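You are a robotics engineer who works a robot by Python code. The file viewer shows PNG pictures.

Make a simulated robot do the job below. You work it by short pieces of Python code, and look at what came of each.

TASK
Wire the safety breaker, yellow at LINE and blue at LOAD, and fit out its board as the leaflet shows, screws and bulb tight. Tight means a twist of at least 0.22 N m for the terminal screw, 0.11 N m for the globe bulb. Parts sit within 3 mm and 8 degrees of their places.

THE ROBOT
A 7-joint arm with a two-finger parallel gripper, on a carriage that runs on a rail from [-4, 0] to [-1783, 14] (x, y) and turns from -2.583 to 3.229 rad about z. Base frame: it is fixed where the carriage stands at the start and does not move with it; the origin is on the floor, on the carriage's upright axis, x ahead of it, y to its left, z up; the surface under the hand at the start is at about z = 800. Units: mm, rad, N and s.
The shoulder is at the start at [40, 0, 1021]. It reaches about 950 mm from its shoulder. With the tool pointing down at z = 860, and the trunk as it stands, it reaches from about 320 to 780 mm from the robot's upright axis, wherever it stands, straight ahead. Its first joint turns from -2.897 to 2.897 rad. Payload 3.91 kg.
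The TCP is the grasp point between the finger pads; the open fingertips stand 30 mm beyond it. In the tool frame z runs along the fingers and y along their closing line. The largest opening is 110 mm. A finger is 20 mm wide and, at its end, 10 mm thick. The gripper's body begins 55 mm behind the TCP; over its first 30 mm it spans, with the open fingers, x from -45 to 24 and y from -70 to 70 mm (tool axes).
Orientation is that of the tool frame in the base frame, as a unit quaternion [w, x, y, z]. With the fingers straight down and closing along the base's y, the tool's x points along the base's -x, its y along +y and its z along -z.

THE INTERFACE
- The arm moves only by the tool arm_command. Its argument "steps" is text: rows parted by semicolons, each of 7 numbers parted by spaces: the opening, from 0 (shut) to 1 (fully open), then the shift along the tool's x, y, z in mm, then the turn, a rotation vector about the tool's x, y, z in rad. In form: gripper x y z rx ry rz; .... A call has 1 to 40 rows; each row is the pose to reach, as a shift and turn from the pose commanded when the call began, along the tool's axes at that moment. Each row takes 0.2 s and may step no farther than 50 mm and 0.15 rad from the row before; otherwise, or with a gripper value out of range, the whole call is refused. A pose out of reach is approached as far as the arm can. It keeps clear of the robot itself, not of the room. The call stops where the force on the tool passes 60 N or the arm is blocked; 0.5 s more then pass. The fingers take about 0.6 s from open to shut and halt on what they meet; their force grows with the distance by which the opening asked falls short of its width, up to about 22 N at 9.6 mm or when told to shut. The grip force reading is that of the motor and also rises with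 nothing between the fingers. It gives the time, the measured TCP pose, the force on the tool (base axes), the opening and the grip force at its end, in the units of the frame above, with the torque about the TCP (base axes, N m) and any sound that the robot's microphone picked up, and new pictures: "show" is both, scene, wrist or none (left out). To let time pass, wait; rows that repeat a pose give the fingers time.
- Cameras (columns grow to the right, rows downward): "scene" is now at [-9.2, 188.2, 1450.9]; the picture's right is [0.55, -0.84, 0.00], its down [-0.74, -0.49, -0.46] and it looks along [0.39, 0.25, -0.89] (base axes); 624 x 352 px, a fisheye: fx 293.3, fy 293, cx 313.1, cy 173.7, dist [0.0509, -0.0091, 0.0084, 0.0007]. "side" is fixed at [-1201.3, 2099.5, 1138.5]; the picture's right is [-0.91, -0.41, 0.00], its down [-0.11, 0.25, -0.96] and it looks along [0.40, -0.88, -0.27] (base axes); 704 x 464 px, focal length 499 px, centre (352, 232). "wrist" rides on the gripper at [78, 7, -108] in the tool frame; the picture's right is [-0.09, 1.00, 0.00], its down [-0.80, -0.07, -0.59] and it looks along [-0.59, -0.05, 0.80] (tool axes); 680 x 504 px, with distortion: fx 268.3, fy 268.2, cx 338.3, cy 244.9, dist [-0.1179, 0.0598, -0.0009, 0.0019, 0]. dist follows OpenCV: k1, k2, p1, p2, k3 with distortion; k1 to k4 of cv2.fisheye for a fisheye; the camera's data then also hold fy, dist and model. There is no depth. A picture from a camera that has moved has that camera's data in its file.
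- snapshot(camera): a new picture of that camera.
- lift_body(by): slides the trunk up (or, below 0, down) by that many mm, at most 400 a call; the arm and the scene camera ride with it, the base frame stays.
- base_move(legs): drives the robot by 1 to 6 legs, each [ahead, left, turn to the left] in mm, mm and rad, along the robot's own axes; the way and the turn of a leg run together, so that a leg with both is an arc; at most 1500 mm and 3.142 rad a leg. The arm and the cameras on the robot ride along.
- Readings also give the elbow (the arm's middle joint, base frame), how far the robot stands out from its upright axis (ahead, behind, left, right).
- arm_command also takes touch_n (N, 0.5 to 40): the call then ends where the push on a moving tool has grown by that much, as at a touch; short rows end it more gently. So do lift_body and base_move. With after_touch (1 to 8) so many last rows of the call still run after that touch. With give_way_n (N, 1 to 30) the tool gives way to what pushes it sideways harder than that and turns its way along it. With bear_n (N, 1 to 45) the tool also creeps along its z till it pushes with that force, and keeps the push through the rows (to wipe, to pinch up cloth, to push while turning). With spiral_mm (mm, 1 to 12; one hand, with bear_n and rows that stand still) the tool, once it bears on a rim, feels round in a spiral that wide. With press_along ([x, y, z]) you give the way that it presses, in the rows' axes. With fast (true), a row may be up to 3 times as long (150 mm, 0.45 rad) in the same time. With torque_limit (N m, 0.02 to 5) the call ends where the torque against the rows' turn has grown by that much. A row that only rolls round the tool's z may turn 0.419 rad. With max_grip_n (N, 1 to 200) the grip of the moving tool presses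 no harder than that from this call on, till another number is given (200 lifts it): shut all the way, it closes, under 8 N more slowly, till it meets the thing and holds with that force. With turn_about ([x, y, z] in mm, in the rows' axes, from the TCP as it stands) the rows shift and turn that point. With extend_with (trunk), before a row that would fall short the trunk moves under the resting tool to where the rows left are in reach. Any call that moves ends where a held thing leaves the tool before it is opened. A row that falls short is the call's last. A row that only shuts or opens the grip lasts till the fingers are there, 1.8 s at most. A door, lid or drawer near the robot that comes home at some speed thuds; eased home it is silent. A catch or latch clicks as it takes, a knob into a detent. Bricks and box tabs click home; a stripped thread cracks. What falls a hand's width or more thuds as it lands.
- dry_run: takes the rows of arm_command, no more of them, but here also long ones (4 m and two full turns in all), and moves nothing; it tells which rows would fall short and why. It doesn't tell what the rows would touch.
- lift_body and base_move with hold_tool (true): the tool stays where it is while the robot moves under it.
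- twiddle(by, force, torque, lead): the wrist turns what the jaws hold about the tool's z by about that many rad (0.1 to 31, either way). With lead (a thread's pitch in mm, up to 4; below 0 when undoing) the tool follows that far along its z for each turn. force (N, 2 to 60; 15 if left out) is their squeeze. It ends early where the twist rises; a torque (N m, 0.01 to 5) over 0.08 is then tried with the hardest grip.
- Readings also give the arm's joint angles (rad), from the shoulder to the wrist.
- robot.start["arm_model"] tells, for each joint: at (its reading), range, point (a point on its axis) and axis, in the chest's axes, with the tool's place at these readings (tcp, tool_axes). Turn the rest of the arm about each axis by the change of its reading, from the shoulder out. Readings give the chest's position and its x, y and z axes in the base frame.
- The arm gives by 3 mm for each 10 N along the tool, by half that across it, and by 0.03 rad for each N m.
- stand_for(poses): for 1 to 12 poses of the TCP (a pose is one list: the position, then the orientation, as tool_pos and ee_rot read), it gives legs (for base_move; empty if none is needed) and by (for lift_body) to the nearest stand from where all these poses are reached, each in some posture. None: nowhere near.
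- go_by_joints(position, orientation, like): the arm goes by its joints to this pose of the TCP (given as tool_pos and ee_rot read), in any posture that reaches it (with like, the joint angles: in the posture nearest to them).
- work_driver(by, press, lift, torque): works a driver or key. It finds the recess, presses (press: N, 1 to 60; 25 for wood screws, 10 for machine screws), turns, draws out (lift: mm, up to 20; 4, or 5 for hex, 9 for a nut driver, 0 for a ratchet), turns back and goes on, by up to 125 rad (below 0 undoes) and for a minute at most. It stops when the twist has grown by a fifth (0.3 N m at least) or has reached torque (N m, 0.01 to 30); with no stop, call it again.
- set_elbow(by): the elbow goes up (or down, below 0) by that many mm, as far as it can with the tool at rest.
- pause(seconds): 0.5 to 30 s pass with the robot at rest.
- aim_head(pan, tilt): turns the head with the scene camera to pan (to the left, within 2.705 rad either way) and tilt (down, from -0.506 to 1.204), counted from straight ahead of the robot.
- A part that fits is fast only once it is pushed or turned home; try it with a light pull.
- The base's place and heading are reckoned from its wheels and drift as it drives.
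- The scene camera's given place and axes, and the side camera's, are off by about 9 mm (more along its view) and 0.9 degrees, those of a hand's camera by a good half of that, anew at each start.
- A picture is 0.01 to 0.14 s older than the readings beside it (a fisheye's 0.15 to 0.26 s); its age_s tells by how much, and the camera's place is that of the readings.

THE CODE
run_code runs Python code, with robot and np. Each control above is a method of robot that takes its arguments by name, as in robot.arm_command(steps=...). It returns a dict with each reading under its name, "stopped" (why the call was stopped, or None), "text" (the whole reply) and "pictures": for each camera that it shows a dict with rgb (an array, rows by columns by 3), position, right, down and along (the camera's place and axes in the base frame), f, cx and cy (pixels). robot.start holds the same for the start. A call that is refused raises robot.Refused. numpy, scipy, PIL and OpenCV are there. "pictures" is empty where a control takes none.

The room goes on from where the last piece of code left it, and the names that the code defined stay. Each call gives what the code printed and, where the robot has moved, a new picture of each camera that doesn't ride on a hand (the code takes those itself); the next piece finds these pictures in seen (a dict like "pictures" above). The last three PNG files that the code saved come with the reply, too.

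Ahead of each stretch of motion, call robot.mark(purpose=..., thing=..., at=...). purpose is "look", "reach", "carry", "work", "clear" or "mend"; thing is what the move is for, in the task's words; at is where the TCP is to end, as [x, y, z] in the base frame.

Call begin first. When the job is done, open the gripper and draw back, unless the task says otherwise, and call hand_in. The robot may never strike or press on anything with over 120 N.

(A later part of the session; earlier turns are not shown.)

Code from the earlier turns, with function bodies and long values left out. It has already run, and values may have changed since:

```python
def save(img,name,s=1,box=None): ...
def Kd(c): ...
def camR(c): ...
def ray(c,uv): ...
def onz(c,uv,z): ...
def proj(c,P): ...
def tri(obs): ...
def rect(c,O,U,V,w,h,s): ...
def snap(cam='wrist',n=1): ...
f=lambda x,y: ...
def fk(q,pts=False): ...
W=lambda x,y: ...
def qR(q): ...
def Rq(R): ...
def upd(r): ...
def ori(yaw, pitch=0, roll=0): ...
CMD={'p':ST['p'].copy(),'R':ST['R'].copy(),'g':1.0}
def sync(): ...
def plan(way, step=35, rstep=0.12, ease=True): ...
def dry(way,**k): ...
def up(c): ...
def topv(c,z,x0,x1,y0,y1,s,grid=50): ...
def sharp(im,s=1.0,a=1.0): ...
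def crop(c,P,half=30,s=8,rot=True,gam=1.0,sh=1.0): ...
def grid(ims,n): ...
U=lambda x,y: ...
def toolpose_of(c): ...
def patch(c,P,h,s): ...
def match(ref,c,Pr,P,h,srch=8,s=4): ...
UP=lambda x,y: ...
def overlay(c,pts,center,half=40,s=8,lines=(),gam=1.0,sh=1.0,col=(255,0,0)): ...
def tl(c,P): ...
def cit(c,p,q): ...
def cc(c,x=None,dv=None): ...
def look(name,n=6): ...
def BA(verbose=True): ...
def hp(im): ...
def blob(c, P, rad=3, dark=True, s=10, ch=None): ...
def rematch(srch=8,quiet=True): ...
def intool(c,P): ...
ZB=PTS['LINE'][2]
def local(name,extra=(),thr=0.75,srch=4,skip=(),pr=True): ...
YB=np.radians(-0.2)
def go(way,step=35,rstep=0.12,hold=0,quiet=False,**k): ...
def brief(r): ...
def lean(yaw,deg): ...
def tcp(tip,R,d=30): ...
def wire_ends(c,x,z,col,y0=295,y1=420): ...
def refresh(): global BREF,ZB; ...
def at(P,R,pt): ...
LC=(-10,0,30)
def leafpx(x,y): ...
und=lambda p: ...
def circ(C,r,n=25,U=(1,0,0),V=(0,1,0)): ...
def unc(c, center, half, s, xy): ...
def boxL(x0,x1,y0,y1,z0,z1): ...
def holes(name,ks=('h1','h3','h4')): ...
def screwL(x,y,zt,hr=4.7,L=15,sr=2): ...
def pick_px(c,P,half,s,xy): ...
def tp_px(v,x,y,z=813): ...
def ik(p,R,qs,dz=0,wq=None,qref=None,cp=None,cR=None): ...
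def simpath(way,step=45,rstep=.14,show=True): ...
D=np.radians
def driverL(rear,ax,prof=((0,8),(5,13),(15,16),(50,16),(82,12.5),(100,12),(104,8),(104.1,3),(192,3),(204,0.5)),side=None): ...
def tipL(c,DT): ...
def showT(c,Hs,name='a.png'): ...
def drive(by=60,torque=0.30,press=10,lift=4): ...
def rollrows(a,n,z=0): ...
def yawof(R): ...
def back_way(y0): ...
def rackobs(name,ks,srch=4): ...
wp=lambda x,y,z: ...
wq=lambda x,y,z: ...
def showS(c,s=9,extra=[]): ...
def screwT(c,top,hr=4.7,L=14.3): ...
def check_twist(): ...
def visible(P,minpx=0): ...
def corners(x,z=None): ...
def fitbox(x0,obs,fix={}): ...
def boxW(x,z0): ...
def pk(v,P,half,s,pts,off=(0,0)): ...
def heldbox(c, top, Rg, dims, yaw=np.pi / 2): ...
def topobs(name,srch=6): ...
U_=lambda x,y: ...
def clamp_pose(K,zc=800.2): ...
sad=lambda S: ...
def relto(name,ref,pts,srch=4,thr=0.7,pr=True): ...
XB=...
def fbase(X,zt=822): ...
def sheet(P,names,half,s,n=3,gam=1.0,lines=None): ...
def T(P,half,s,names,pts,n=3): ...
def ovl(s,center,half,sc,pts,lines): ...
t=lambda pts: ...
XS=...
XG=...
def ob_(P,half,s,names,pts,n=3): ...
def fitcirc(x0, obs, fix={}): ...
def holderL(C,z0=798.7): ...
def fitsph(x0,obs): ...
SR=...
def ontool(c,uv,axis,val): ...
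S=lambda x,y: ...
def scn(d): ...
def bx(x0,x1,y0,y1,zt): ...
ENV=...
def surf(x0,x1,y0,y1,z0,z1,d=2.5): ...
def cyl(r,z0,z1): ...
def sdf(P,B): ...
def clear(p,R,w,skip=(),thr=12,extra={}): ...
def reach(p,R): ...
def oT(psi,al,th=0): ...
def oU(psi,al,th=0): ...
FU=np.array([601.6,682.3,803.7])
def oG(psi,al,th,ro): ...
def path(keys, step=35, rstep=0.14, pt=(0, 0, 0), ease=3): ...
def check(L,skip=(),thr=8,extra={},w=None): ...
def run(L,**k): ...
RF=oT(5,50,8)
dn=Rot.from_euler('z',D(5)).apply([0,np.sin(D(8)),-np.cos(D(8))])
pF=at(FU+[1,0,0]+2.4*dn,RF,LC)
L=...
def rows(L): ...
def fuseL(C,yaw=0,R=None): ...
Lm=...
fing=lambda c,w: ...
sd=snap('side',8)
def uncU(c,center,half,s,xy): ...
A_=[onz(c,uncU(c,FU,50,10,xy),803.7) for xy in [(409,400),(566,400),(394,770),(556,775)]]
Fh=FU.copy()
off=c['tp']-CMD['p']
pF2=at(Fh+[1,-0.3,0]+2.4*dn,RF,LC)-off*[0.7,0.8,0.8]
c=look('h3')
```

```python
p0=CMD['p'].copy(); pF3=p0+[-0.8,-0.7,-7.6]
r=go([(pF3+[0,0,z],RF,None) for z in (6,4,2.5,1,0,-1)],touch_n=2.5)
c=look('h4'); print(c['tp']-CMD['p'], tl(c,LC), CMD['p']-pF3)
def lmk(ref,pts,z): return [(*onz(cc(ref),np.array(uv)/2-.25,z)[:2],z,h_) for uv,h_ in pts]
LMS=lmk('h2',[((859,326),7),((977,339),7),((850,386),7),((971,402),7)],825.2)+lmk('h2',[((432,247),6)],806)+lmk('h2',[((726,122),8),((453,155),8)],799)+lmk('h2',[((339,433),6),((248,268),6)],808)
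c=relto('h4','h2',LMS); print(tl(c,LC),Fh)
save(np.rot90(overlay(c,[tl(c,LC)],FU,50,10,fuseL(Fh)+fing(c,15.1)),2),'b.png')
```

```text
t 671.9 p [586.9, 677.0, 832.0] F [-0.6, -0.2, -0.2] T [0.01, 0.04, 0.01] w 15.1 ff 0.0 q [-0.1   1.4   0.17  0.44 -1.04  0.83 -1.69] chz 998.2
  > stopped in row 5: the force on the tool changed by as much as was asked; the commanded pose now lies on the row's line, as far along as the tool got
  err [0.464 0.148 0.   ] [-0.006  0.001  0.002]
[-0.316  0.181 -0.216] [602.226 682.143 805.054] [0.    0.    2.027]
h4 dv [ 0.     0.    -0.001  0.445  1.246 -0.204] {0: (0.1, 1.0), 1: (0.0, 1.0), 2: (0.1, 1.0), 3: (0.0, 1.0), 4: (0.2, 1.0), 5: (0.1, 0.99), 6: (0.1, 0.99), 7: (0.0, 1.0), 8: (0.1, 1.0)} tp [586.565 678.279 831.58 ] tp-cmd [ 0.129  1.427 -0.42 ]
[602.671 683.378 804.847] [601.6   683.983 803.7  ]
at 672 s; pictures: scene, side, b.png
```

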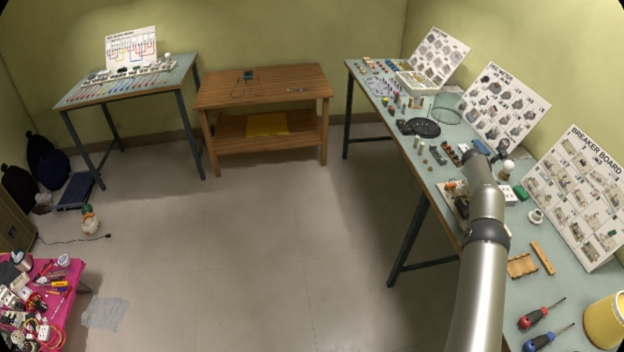

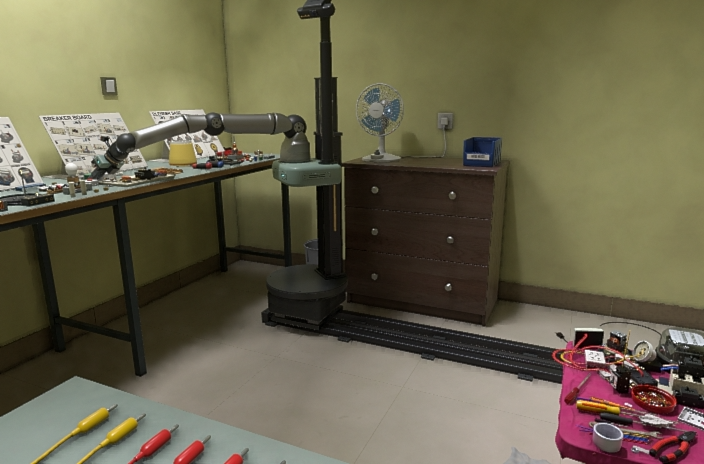

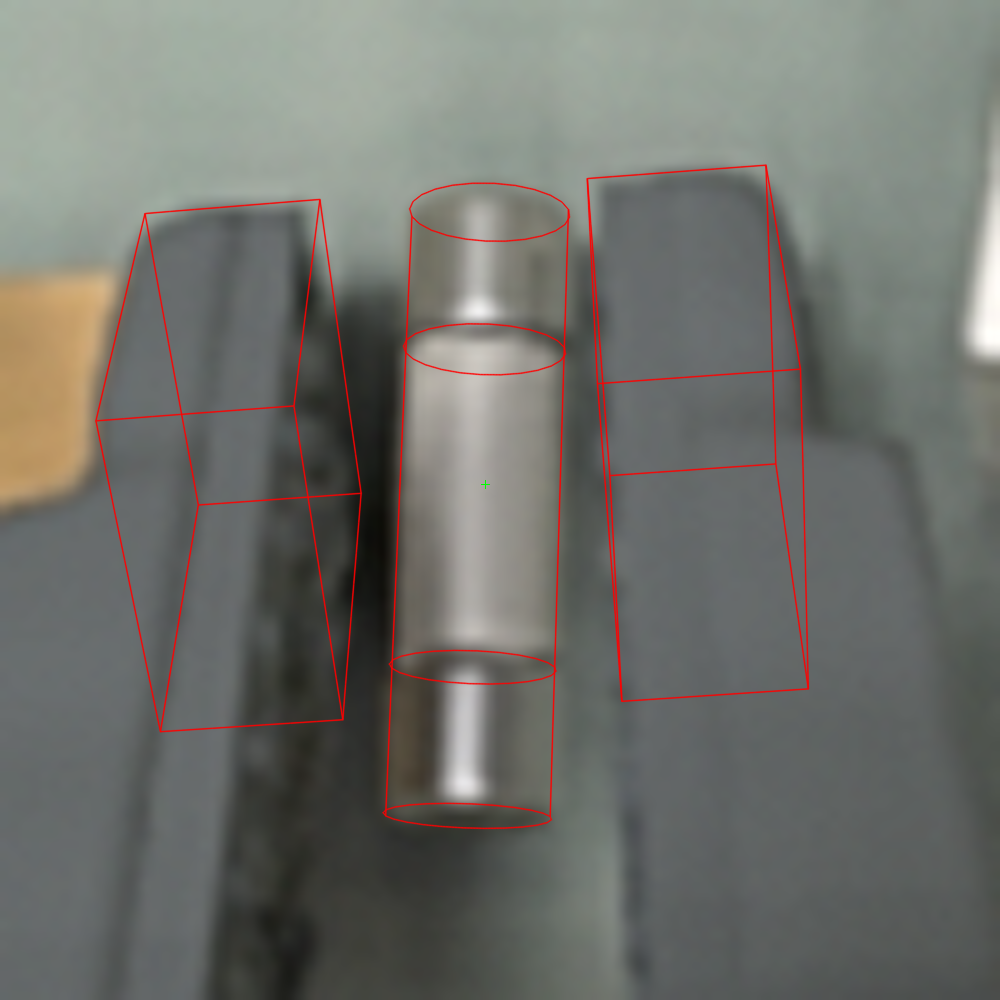

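```python
p0=CMD['p'].copy()
r=go([(p0+[0,-1.1,-0.3],RF,None),(p0+[0,-1.1,-2],RF,None),(p0+[0,-1.1,-3.3],RF,None)],hold=1)
c=look('h5'); c=relto('h5','h2',LMS); print(tl(c,LC),Fh)
save(np.rot90(overlay(c,[tl(c,LC)],FU,60,8,fuseL(Fh)+fing(c,15.1)+boxW(ENV['cradle']+[0,1.7,0,0,0,0],798.7)),2),'b.png')
```

```text
t 672.7 p [586.5, 678.4, 831.9] F [-1.1, -0.8, 5.6] T [0.06, -0.05, 0.02] w 15.0 ff 0.1 q [-0.1   1.4   0.16  0.46 -1.04  0.82 -1.67] chz 998.3
  err [0.064 2.648 3.2  ] [-0.     0.001  0.002]
h5 dv [ 0.    -0.001  0.     0.112  1.935  1.315] {0: (0.0, 1.0), 1: (0.0, 1.0), 2: (0.0, 1.0), 3: (0.0, 1.0), 4: (0.2, 1.0), 5: (0.1, 0.99), 6: (0.1, 0.99), 7: (0.1, 1.0), 8: (0.1, 1.0)} tp [586.287 677.689 831.349] tp-cmd [-0.149  1.936  2.649]
[602.464 682.891 804.68 ] [601.6   683.983 803.7  ]
at 673 s; pictures: scene, side, b.png
```

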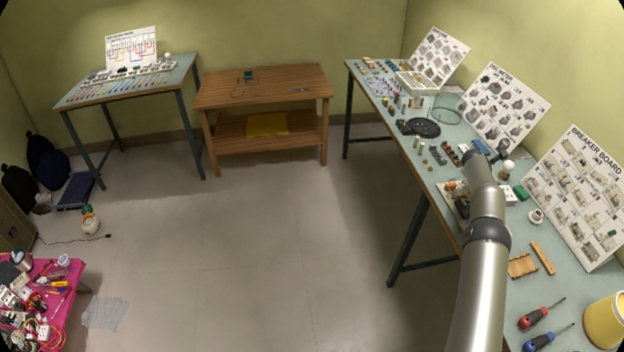

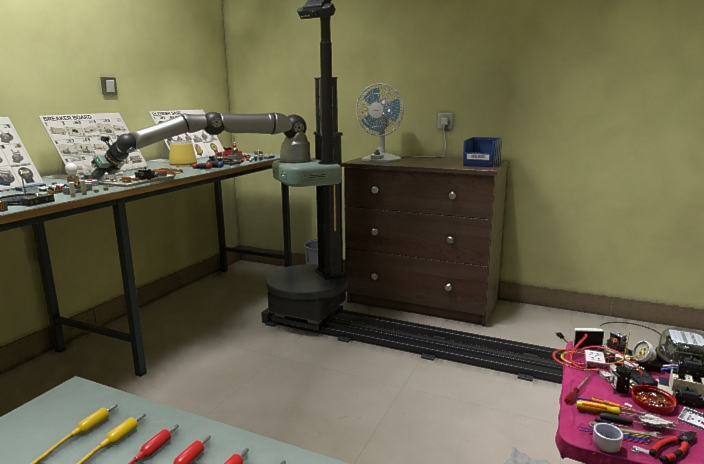

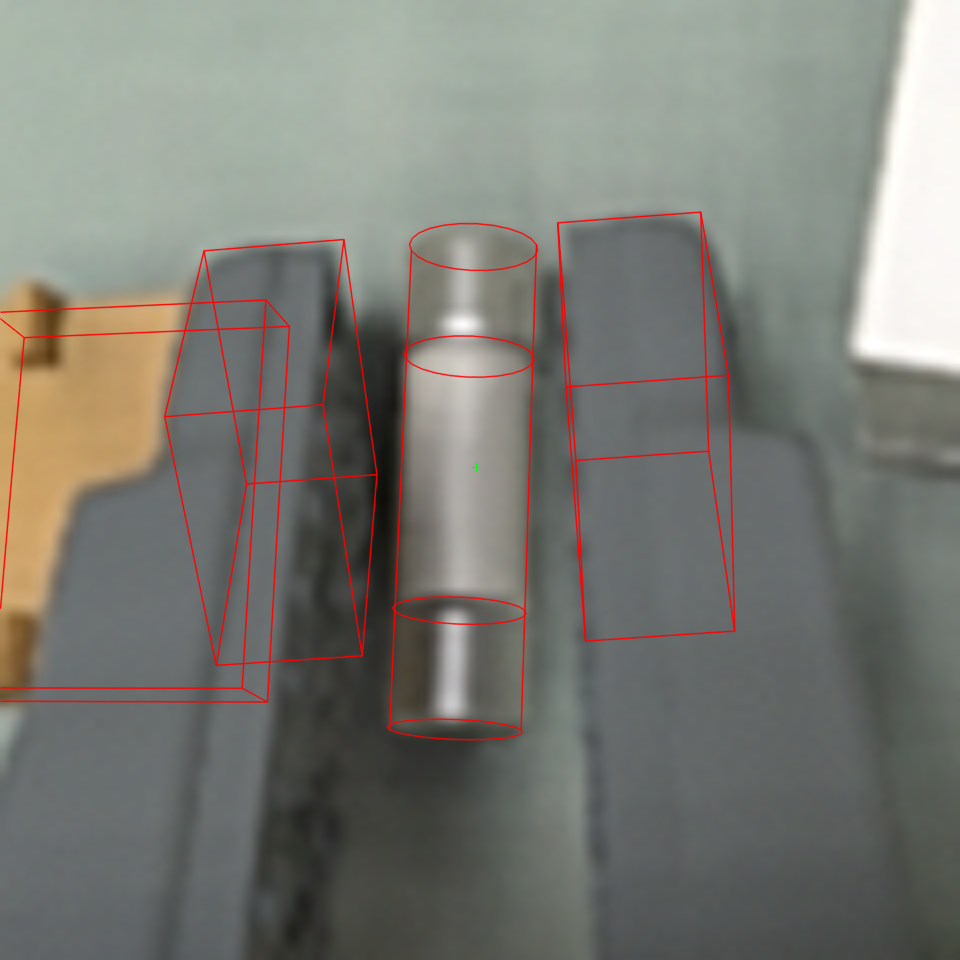

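```python
def ft(n=12):
    rs=[robot.snapshot(camera='wrist') for i in range(n)]
    if 'wrist_force' not in rs[0]: print(rs[0].keys()); return None
    F=np.array([r_['wrist_force'] for r_ in rs]); Tq=np.array([r_['torque'] for r_ in rs]); print(F.mean(0),F.std(0),Tq.mean(0),Tq.std(0)); return F.mean(0),Tq.mean(0)
ft()
# cradle measured again, relative to the fuse, in the views from above
PC=np.array([601,697,805.])
save(sheet(PC,['h1','f3','f7','G5','A','c1'],40,6),'a.png')
```

```text
dict_keys(['stopped', 'text', 'taken', 'pictures'])
at 673 s; pictures: a.png
```

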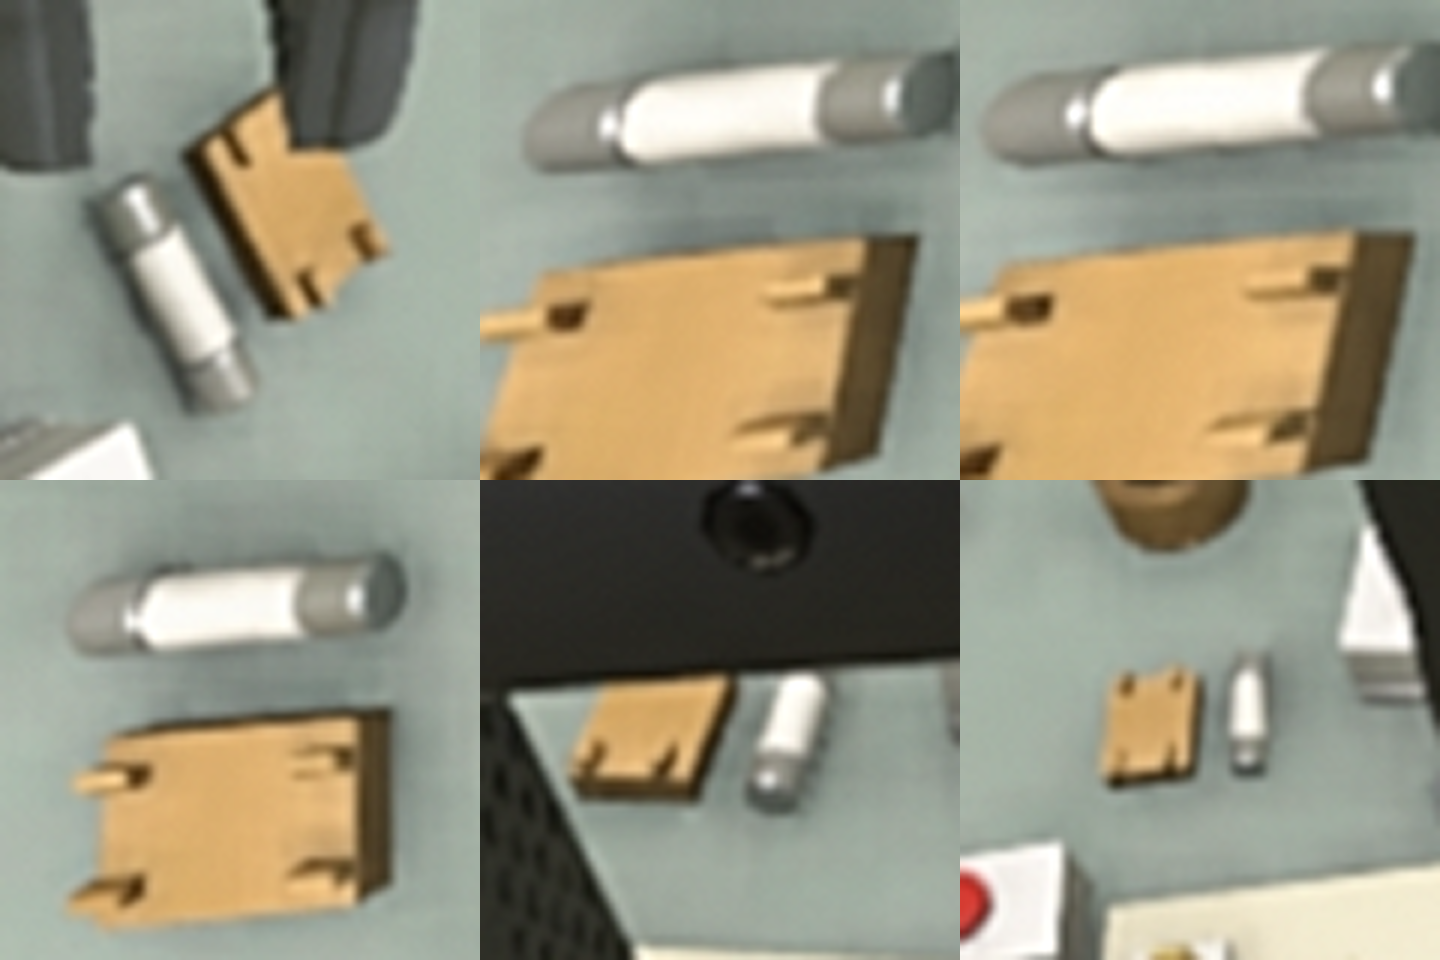

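```python
nC=['h1','f3','f7','G5','A','c1']
save(sheet(PC,nC,40,6,lines=fuseL(FU)+boxW(ENV['cradle'],798.7)),'a.png')
for n,pf,pc in [('f3',[(700,72),(700,158)],[(700,255),(865,239),(542,273)]),('f7',[(1200,62),(1200,150)],[(1200,247),(1355,232),(1003,267)]),('G5',[(230,572),(230,645)],[(230,726),(357,718),(107,738)])]:
    (c_,a),=ob_(PC,40,6,nC,pf); (c_,b),=ob_(PC,40,6,nC,pc)
    print(n,onz(c_,np.array(a),803.7)[:,1],onz(c_,np.array(b),805.5)[:,:2].round(1).tolist(), c_['position'])
c=cc('h5'); print(clear(c['tp']-[0,1.7,0],c['tR'],15,thr=12))
```

```text
f3 [678.148 687.928] [[601.9, 698.6], [585.0, 698.6], [616.8, 698.5]] [425.378 695.702 998.019]
f7 [678.212 687.966] [[599.7, 698.5], [584.9, 698.4], [616.7, 698.4]] [426.242 711.652 982.837]
G5 [678.097 687.737] [[601.7, 698.0], [585.1, 698.3], [617.2, 698.1]] [ 434.858  658.596 1023.374]
[(2.1, 'f-', 'cradle'), (3.0, 'f-', 'posts'), (3.6, 'f+', 'bench'), (5.4, 'f+', 'socket'), (7.0, 'f-', 'bench'), (11.4, 'box', 'clipF')]
at 673 s; pictures: a.png
```

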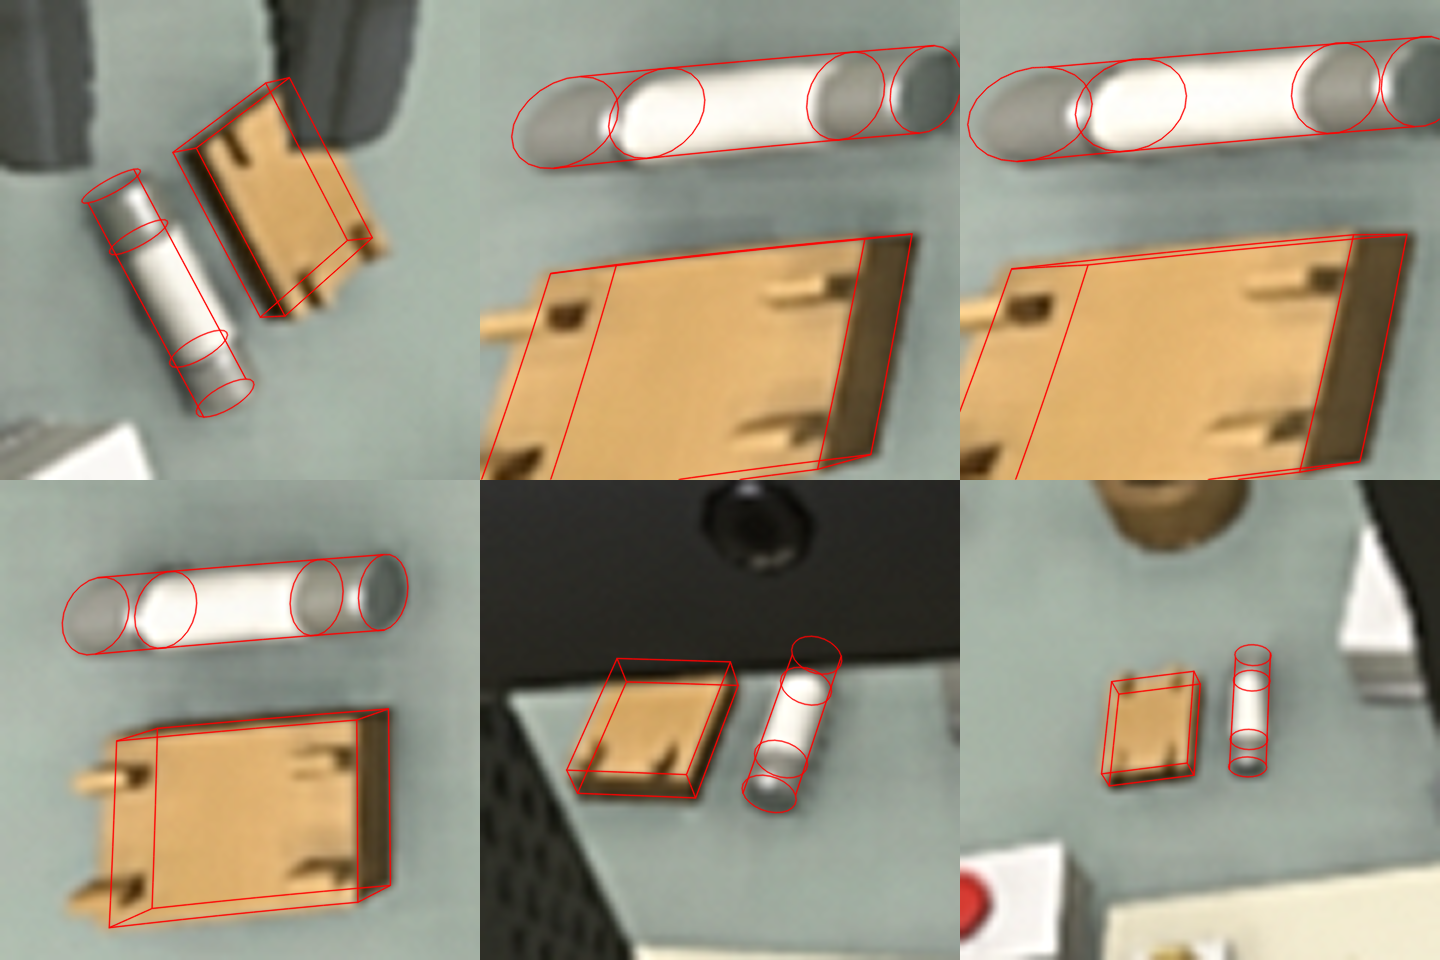

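```python
p0=CMD['p'].copy()
robot.mark(purpose="mend",thing="fuse",at=[float(v) for v in p0+[0,-0.5,0]])
r=go([(p0+[0,0,3.6],RF,None),(p0+[0,-0.6,3.6],RF,11.9/110)],hold=1)
c=look('h6'); c=relto('h6','h2',LMS); print(tl(c,LC),Fh)
a=np.rot90(overlay(c,[tl(c,LC)],FU,50,7,fuseL(Fh)+fing(c,12)),2)
save(a,'b.png')
```

```text
t 673.5 p [586.7, 676.0, 831.3] F [0.5, -0.5, 0.1] T [0.0, 0.03, 0.01] w 12.0 ff 0.1 q [-0.1   1.39  0.15  0.48 -1.05  0.81 -1.66] chz 998.2
  err [ 0.264  0.848 -1.   ] [-0.001 -0.001 -0.001]
h6 dv [-0.001  0.     0.001 -0.591  0.524 -0.187] {0: (0.0, 1.0), 1: (0.0, 1.0), 2: (0.0, 1.0), 3: (0.0, 1.0), 4: (0.1, 1.0), 5: (0.1, 0.99), 6: (0.1, 0.99), 7: (0.0, 0.99), 8: (0.2, 1.0)} tp [586.973 676.651 831.452] tp-cmd [ 0.537  1.498 -0.848]
[603.162 681.881 804.795] [601.6   683.983 803.7  ]
at 674 s; pictures: scene, side, b.png
```

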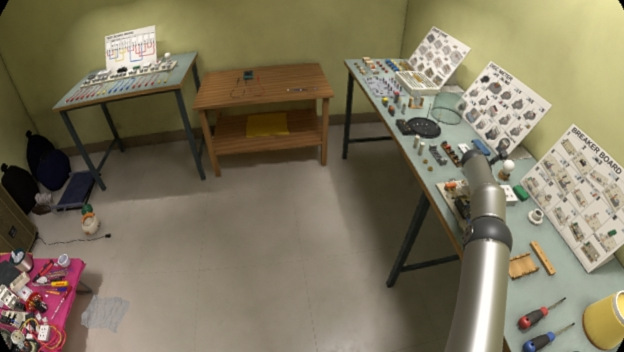

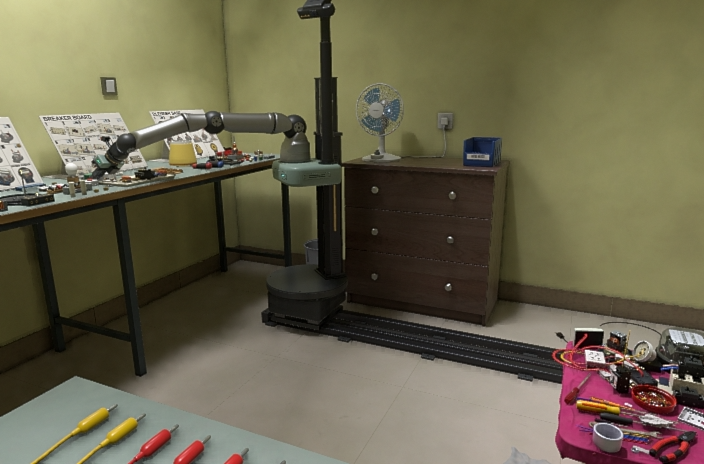

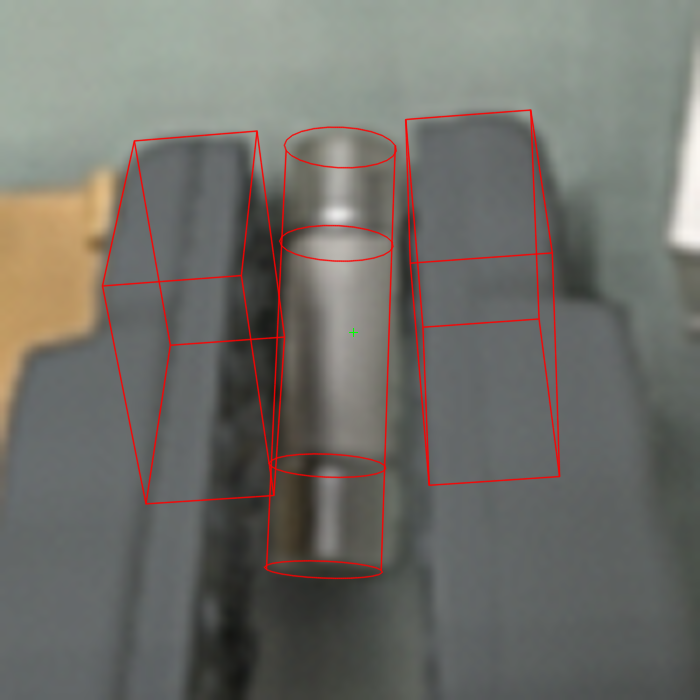

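```python
p0=CMD['p'].copy()
robot.mark(purpose="reach",thing="fuse",at=[float(v) for v in p0+[0,0,-3.6]])
r=go([(p0+[0,0,-1.5],RF,None),(p0+[0,0,-3],RF,None),(p0+[0,0,-4],RF,None)],hold=2)
c=look('h7'); c=relto('h7','h2',LMS); print(tl(c,LC),Fh)
a=np.rot90(overlay(c,[tl(c,LC)],FU,50,7,fuseL(Fh)+fing(c,12)),2)
save(a,'b.png')
```

```text
t 674.6 p [586.1, 677.1, 829.5] F [-0.1, 0.8, 0.1] T [-0.02, 0.01, 0.0] w 12.0 ff 0.1 q [-0.1   1.39  0.15  0.49 -1.05  0.81 -1.65] chz 998.2
  > mean force: [-0.24, 0.09, 0.23]
  err [-0.336  1.948  1.2  ] [-0.001 -0.002  0.004]
h7 dv [-0.    -0.001 -0.    -0.232  0.047 -1.283] {0: (0.0, 1.0), 1: (0.0, 1.0), 2: (0.0, 1.0), 3: (0.0, 1.0), 4: (0.2, 1.0), 5: (0.1, 0.99), 6: (0.2, 0.98), 7: (0.1, 1.0), 8: (0.1, 1.0)} tp [585.733 676.897 828.169] tp-cmd [-0.703  1.745 -0.131]
[601.908 682.101 801.499] [601.6   683.983 803.7  ]
at 675 s; pictures: scene, side, b.png
```

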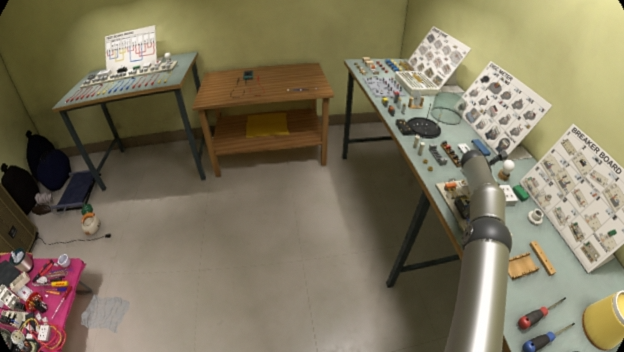

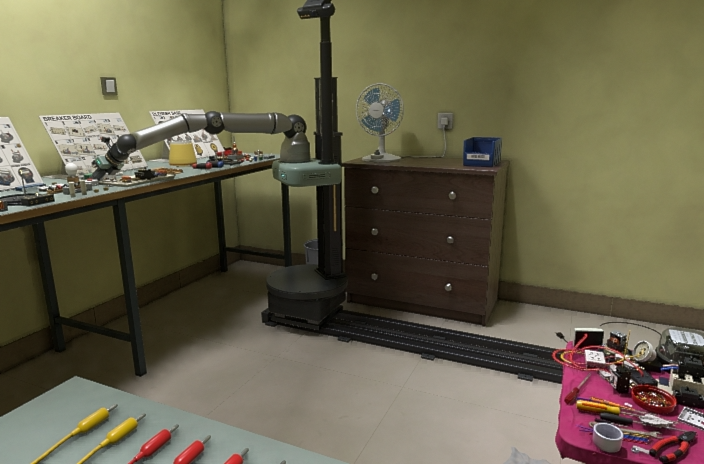

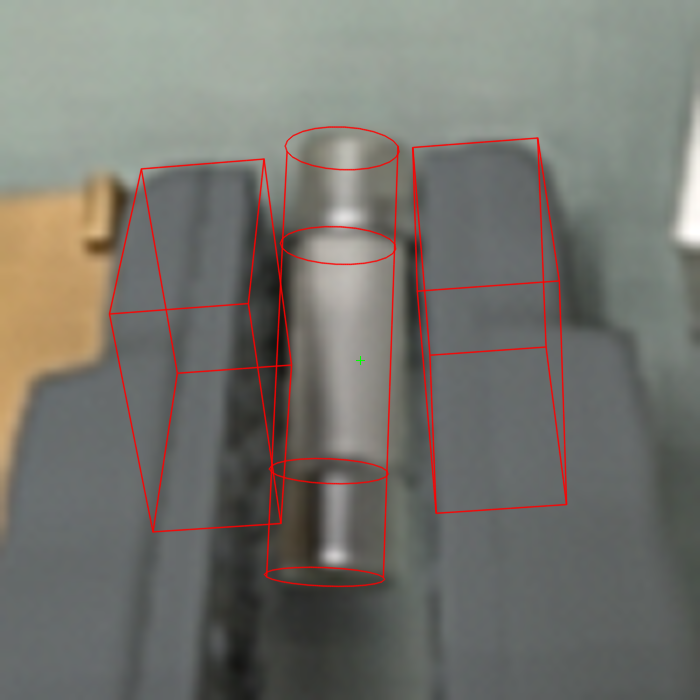

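```python
p0=CMD['p'].copy()
r=go([(p0+[0,0,-0.8],RF,None),(None,None,0.0)],hold=2,max_grip_n=15)
c=look('h8'); c=relto('h8','h2',LMS); print(tl(c,LC),Fh)
a=np.rot90(overlay(c,[tl(c,LC)],FU,50,8,fuseL(Fh)+fing(c,r['gripper_width'])),2)
save(a,'b.png'); save(np.rot90(crop(c,FU,50,10,gam=0.8),2),'a.png')
```

```text
t 675.7 p [586.1, 677.1, 829.1] F [-0.1, -0.8, 3.0] T [-0.01, -0.05, 0.05] w 8.6 ff 14.5 q [-0.1   1.39  0.15  0.49 -1.05  0.81 -1.65] chz 998.2
  > mean force: [0.21, 0.44, 2.26]
  err [-0.336  1.948  1.6  ] [ 0.    -0.003  0.002]
h8 dv [ 0.    -0.001 -0.001 -0.038  0.311 -0.687] {0: (0.1, 1.0), 1: (0.0, 1.0), 2: (0.0, 1.0), 3: (0.1, 1.0), 4: (0.2, 1.0), 5: (0.1, 0.99), 6: (0.3, 0.97), 7: (0.1, 0.99), 8: (0.1, 1.0)} tp [585.676 676.96  827.801] tp-cmd [-0.76   1.808  0.301]
[601.904 682.184 801.167] [601.6   683.983 803.7  ]
at 676 s; pictures: scene, side, b.png, a.png
```

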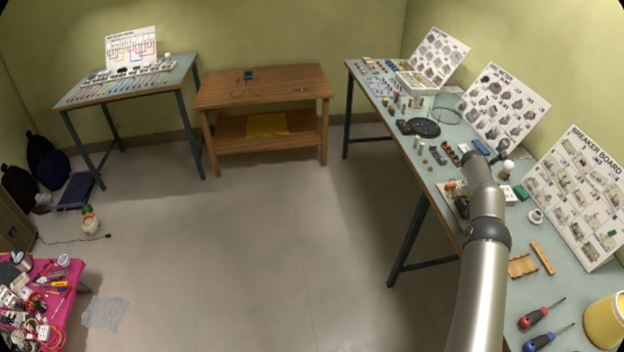

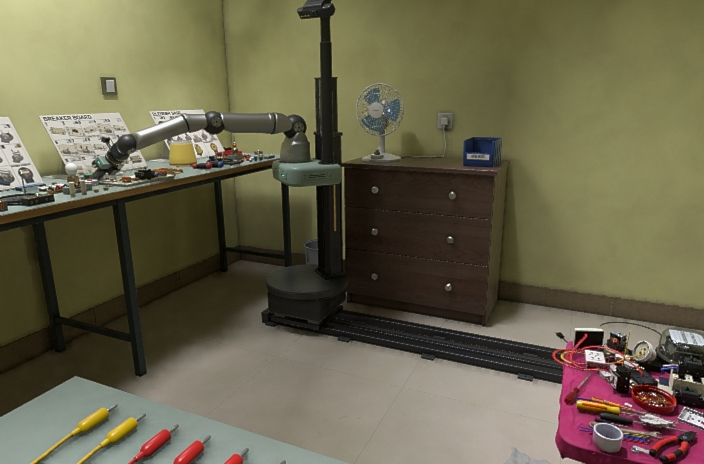

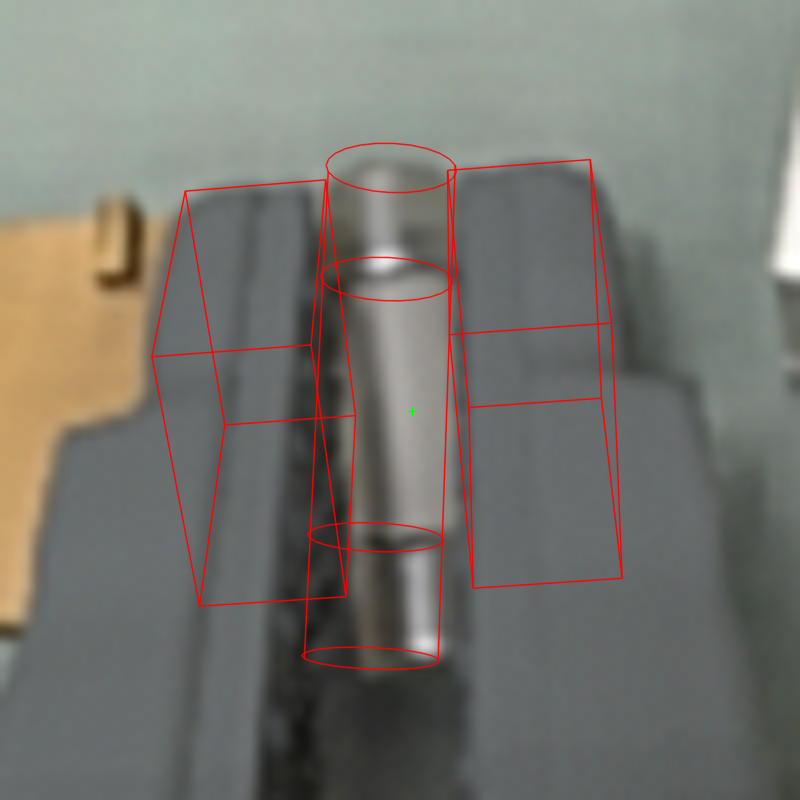

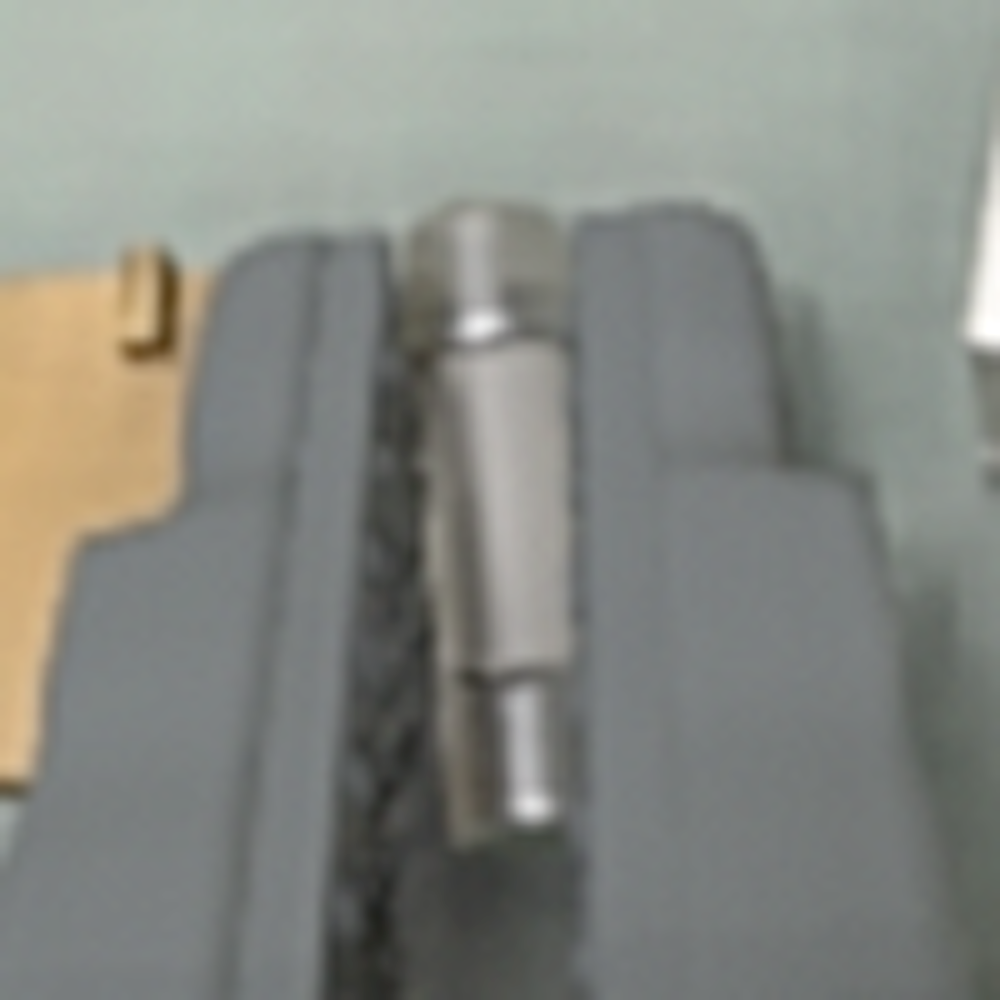

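```python
C_=np.array([600.4,682.0,803.7]); fuseT=intool(c,C_); fuseT[1]=-0.3; print(fuseT)
axT=np.array([np.cos(D(5)),np.sin(D(5)),0])@RF; print(axT)
FS=np.array([XB[0],XB[1],820.6]); RFS=oT(np.degrees(YB),50,0); pS=at(FS,RFS,fuseT)
f0=CMD['p']+RF@fuseT
L=path([[*f0,5,50,8,-180,0],[*(f0+[-1,0,14]),5,50,8,-180,0],[*(f0+[-16,1,33]),4,50,6,-180,0],[*(FS+[25,-1,20]),0,50,1,-180,0],[*(FS+[0,0,13]),np.degrees(YB),50,0,-180,0]],step=22,pt=fuseT)
check(L,w=9,thr=6)
```

```text
[-9.039 -0.3   27.226]
[ 0.643 -0.     0.766]
0 [586. 675. 837.] (734.1, 968) [-0.1  1.4  0.1  0.5 -1.1  0.8 -1.6] 0.0 []
1 [578. 676. 855.] (733.4, 986) [-0.1  1.3  0.2  0.5 -1.   0.8 -1.7] 0.0 []
2 [561. 679. 862.] (733.0, 993) [-0.1  1.3  0.1  0.5 -1.   0.9 -1.6] 0.0 []
3 [541. 684. 864.] (733.9, 995) [-0.2  1.3  0.1  0.5 -1.   1.  -1.6] 0.0 []
4 [522. 689. 865.] (734.9, 996) [-0.2  1.3  0.1  0.5 -1.   1.  -1.6] 0.0 []
5 [503. 692. 865.] (733.1, 997) [-0.2  1.3  0.1  0.5 -1.   1.1 -1.6] 0.0 []
6 [490. 693. 863.] (729.8, 995) [-0.2  1.3  0.1  0.6 -1.1  1.1 -1.6] 0.0 []
7 [484. 694. 860.] (728.1, 992) [-0.3  1.3  0.1  0.6 -1.1  1.1 -1.6] 0.0 []
8 [482. 694. 858.] (727.6, 990) [-0.3  1.3  0.1  0.6 -1.1  1.1 -1.6] 0.0 []
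every row is in reach
at 676 s; pictures: scene, side
```

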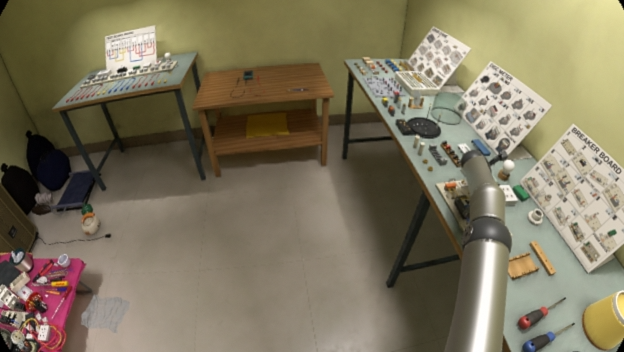

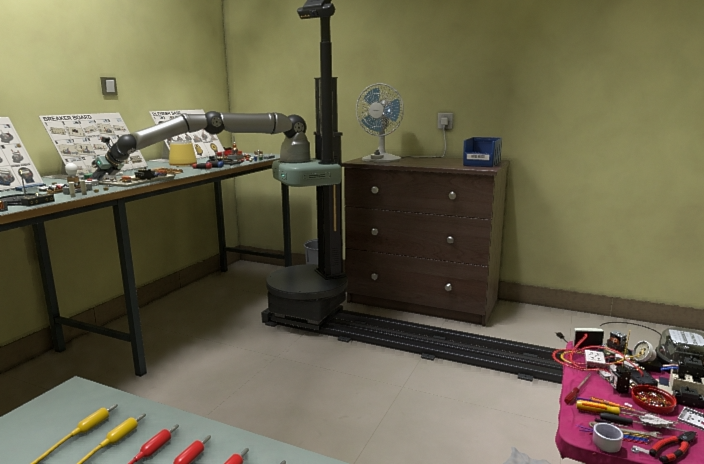

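```python
robot.mark(purpose="carry",thing="fuse",at=[float(v) for v in pS])
r=run([(CMD['p']+[0,0,3],RF,0.0)]+L)
c=look('i1'); print(c['tp']-CMD['p'], tl(c,fuseT))
def heldfuse(c): return [tl(c,fuseT+np.array(l)@oT(0,50,0)) for l in fuseL((0,0,0))]
save(c['rgb'],'a.png',2)
save(np.rot90(overlay(c,[],FS+[5,0,0],62,8,fbase(XB,823)),2),'b.png')
save(np.rot90(overlay(c,[],FS+[5,0,0],62,8,heldfuse(c)),2),'c.png')
```

```text
t 678.0 p [481.2, 693.9, 857.4] F [0.2, -0.9, -0.1] T [0.0, -0.01, 0.03] w 8.6 ff 14.5 q [-0.26  1.29  0.1   0.6  -1.04  1.08 -1.56] chz 998.2
  err [-1.136  0.303 -0.625] [-0.001  0.002  0.001]
[ 0.341  0.356 -0.478] [497.704 694.117 833.109]
at 678 s; pictures: scene, side, a.png, b.png, c.png
```

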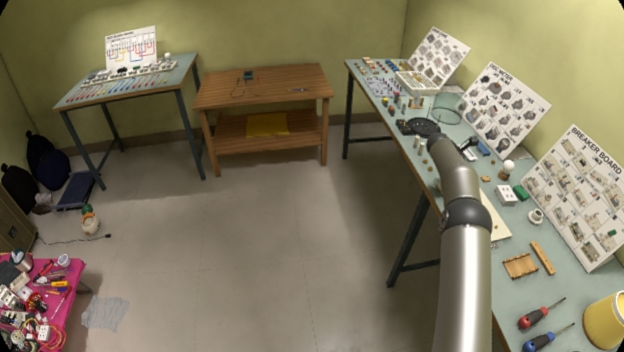

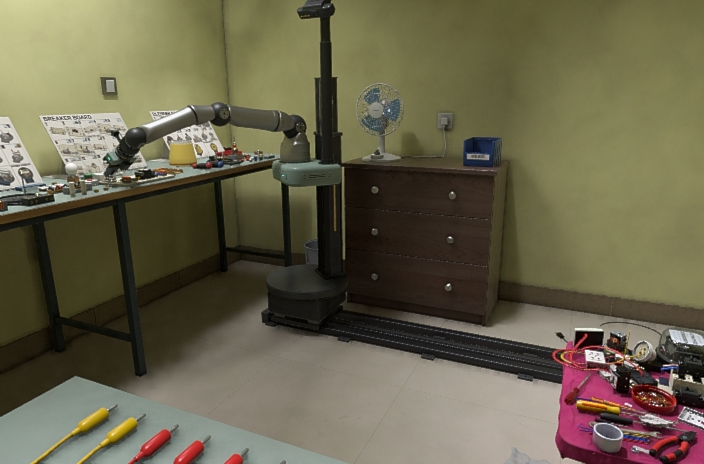

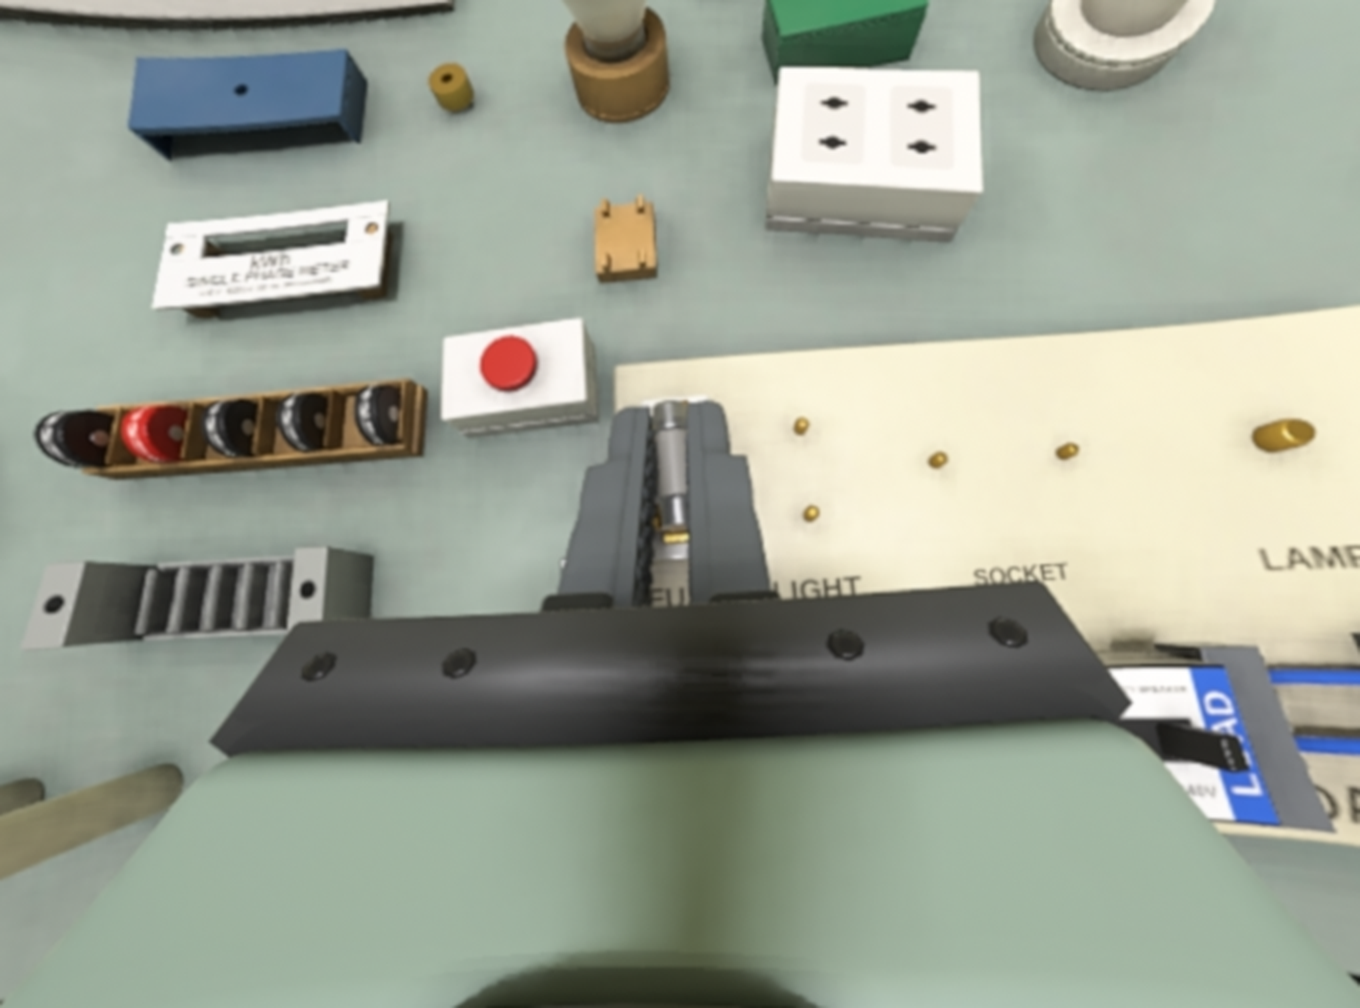

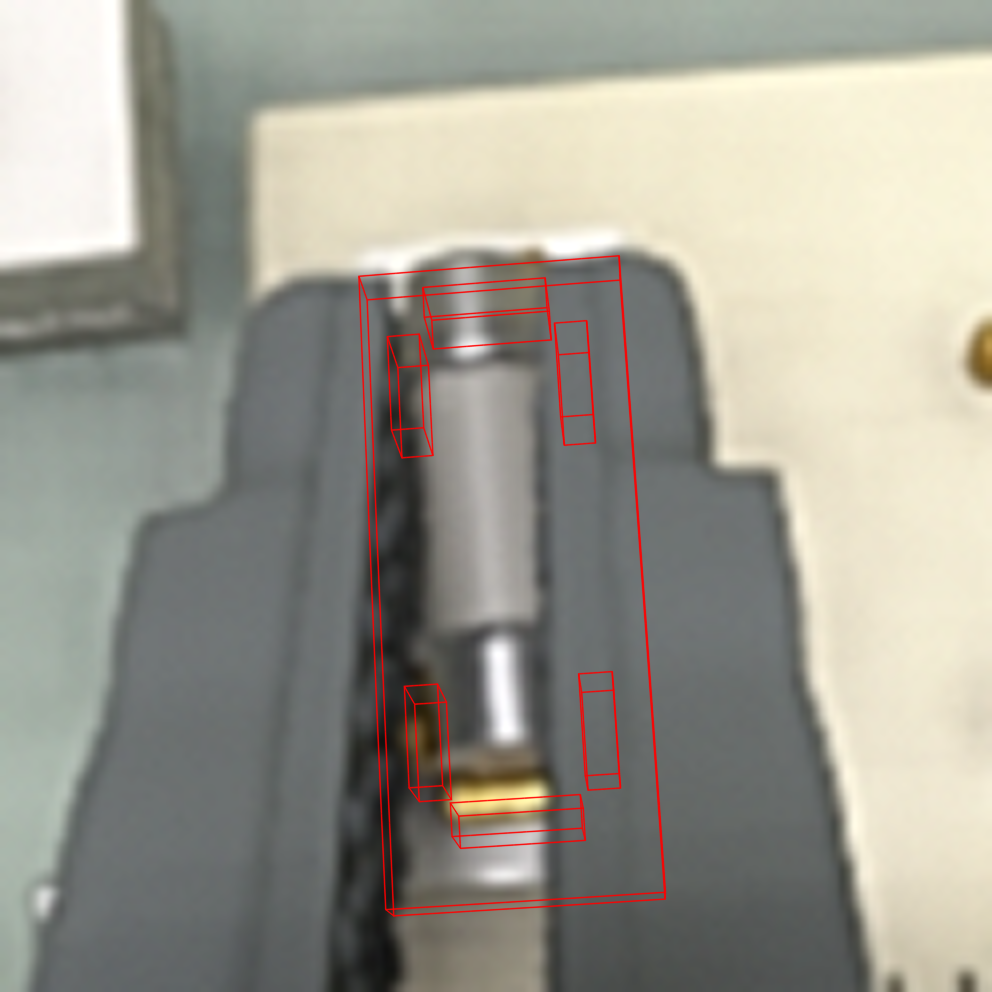

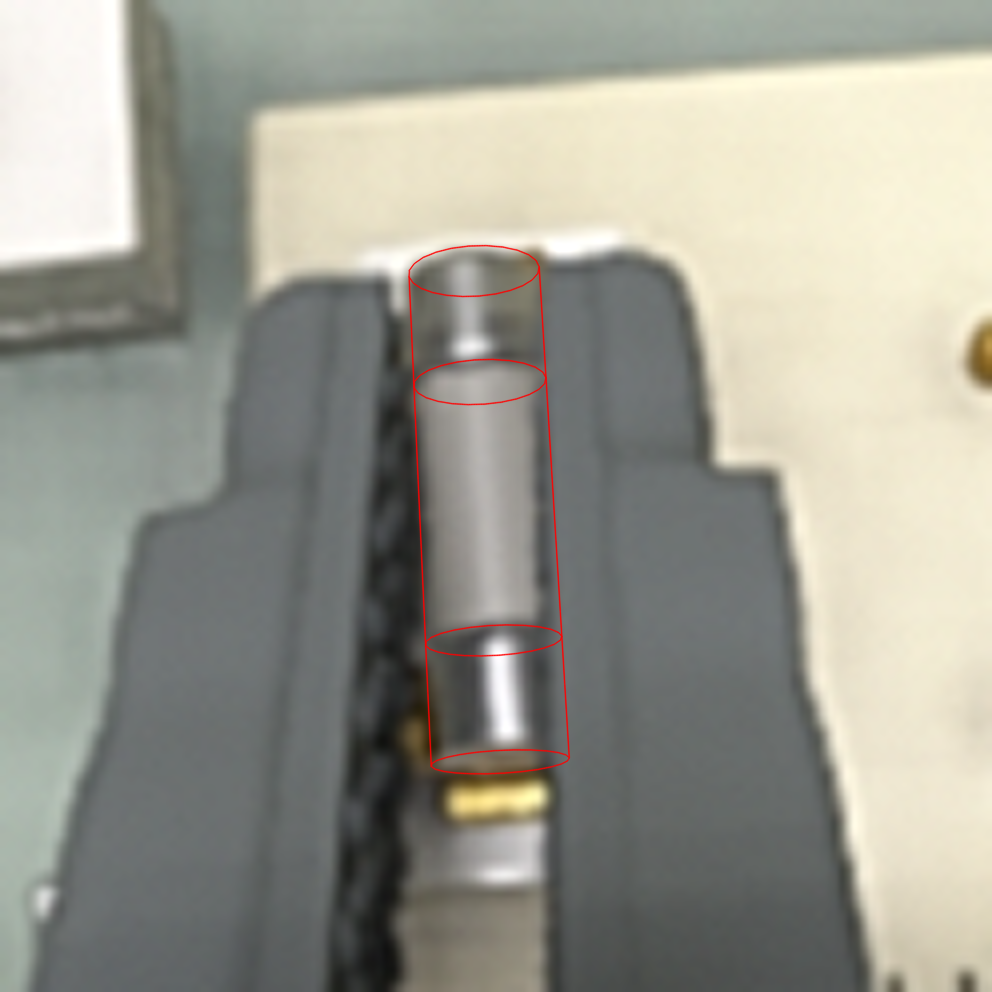

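```python
Bi=np.array([499.1,694.05,820.6]); XBi=XB.copy(); XBi[:2]=Bi[:2]
p1=CMD['p']+(Bi-tl(c,fuseT))
r=go([(p1+[0,0,10.5],RFS,None),(p1+[0,0,9.2],RFS,None),(p1+[0,0,9],RFS,None)])
LMI=lmk('i1',[((616,366),6)],ZB)+lmk('i1',[((801,426),5),((811,513),5),((938,460),5),((1067,451),5)],813)+lmk('i1',[((508,362),13)],823)+lmk('i1',[((625,240),17)],805)
c=look('i2'); c=relto('i2','i1',LMI); print(tl(c,fuseT),Bi)
save(np.rot90(overlay(c,[],FS+[5,0,0],62,8,fbase(XBi,823)+heldfuse(c)),2),'b.png')
```

```text
t 678.7 p [482.7, 695.1, 854.4] F [0.9, -1.0, -0.3] T [0.02, -0.03, 0.0] w 8.6 ff 14.7 q [-0.26  1.3   0.1   0.59 -1.04  1.08 -1.56] chz 998.2
  err [-1.032  1.57  -0.116] [-0.001  0.002  0.001]
i2 dv [ 0.001 -0.    -0.001 -0.683  1.581  0.521] {0: (0.1, 0.99), 1: (0.1, 0.99), 2: (0.1, 0.99), 3: (0.1, 1.0), 4: (0.1, 1.0), 5: (0.1, 1.0), 6: (0.1, 0.98)} tp [484.766 693.506 854.954] tp-cmd [ 1.033 -0.024  0.438]
[499.791 693.657 830.516] [499.1  694.05 820.6 ]
at 679 s; pictures: scene, side, b.png
```

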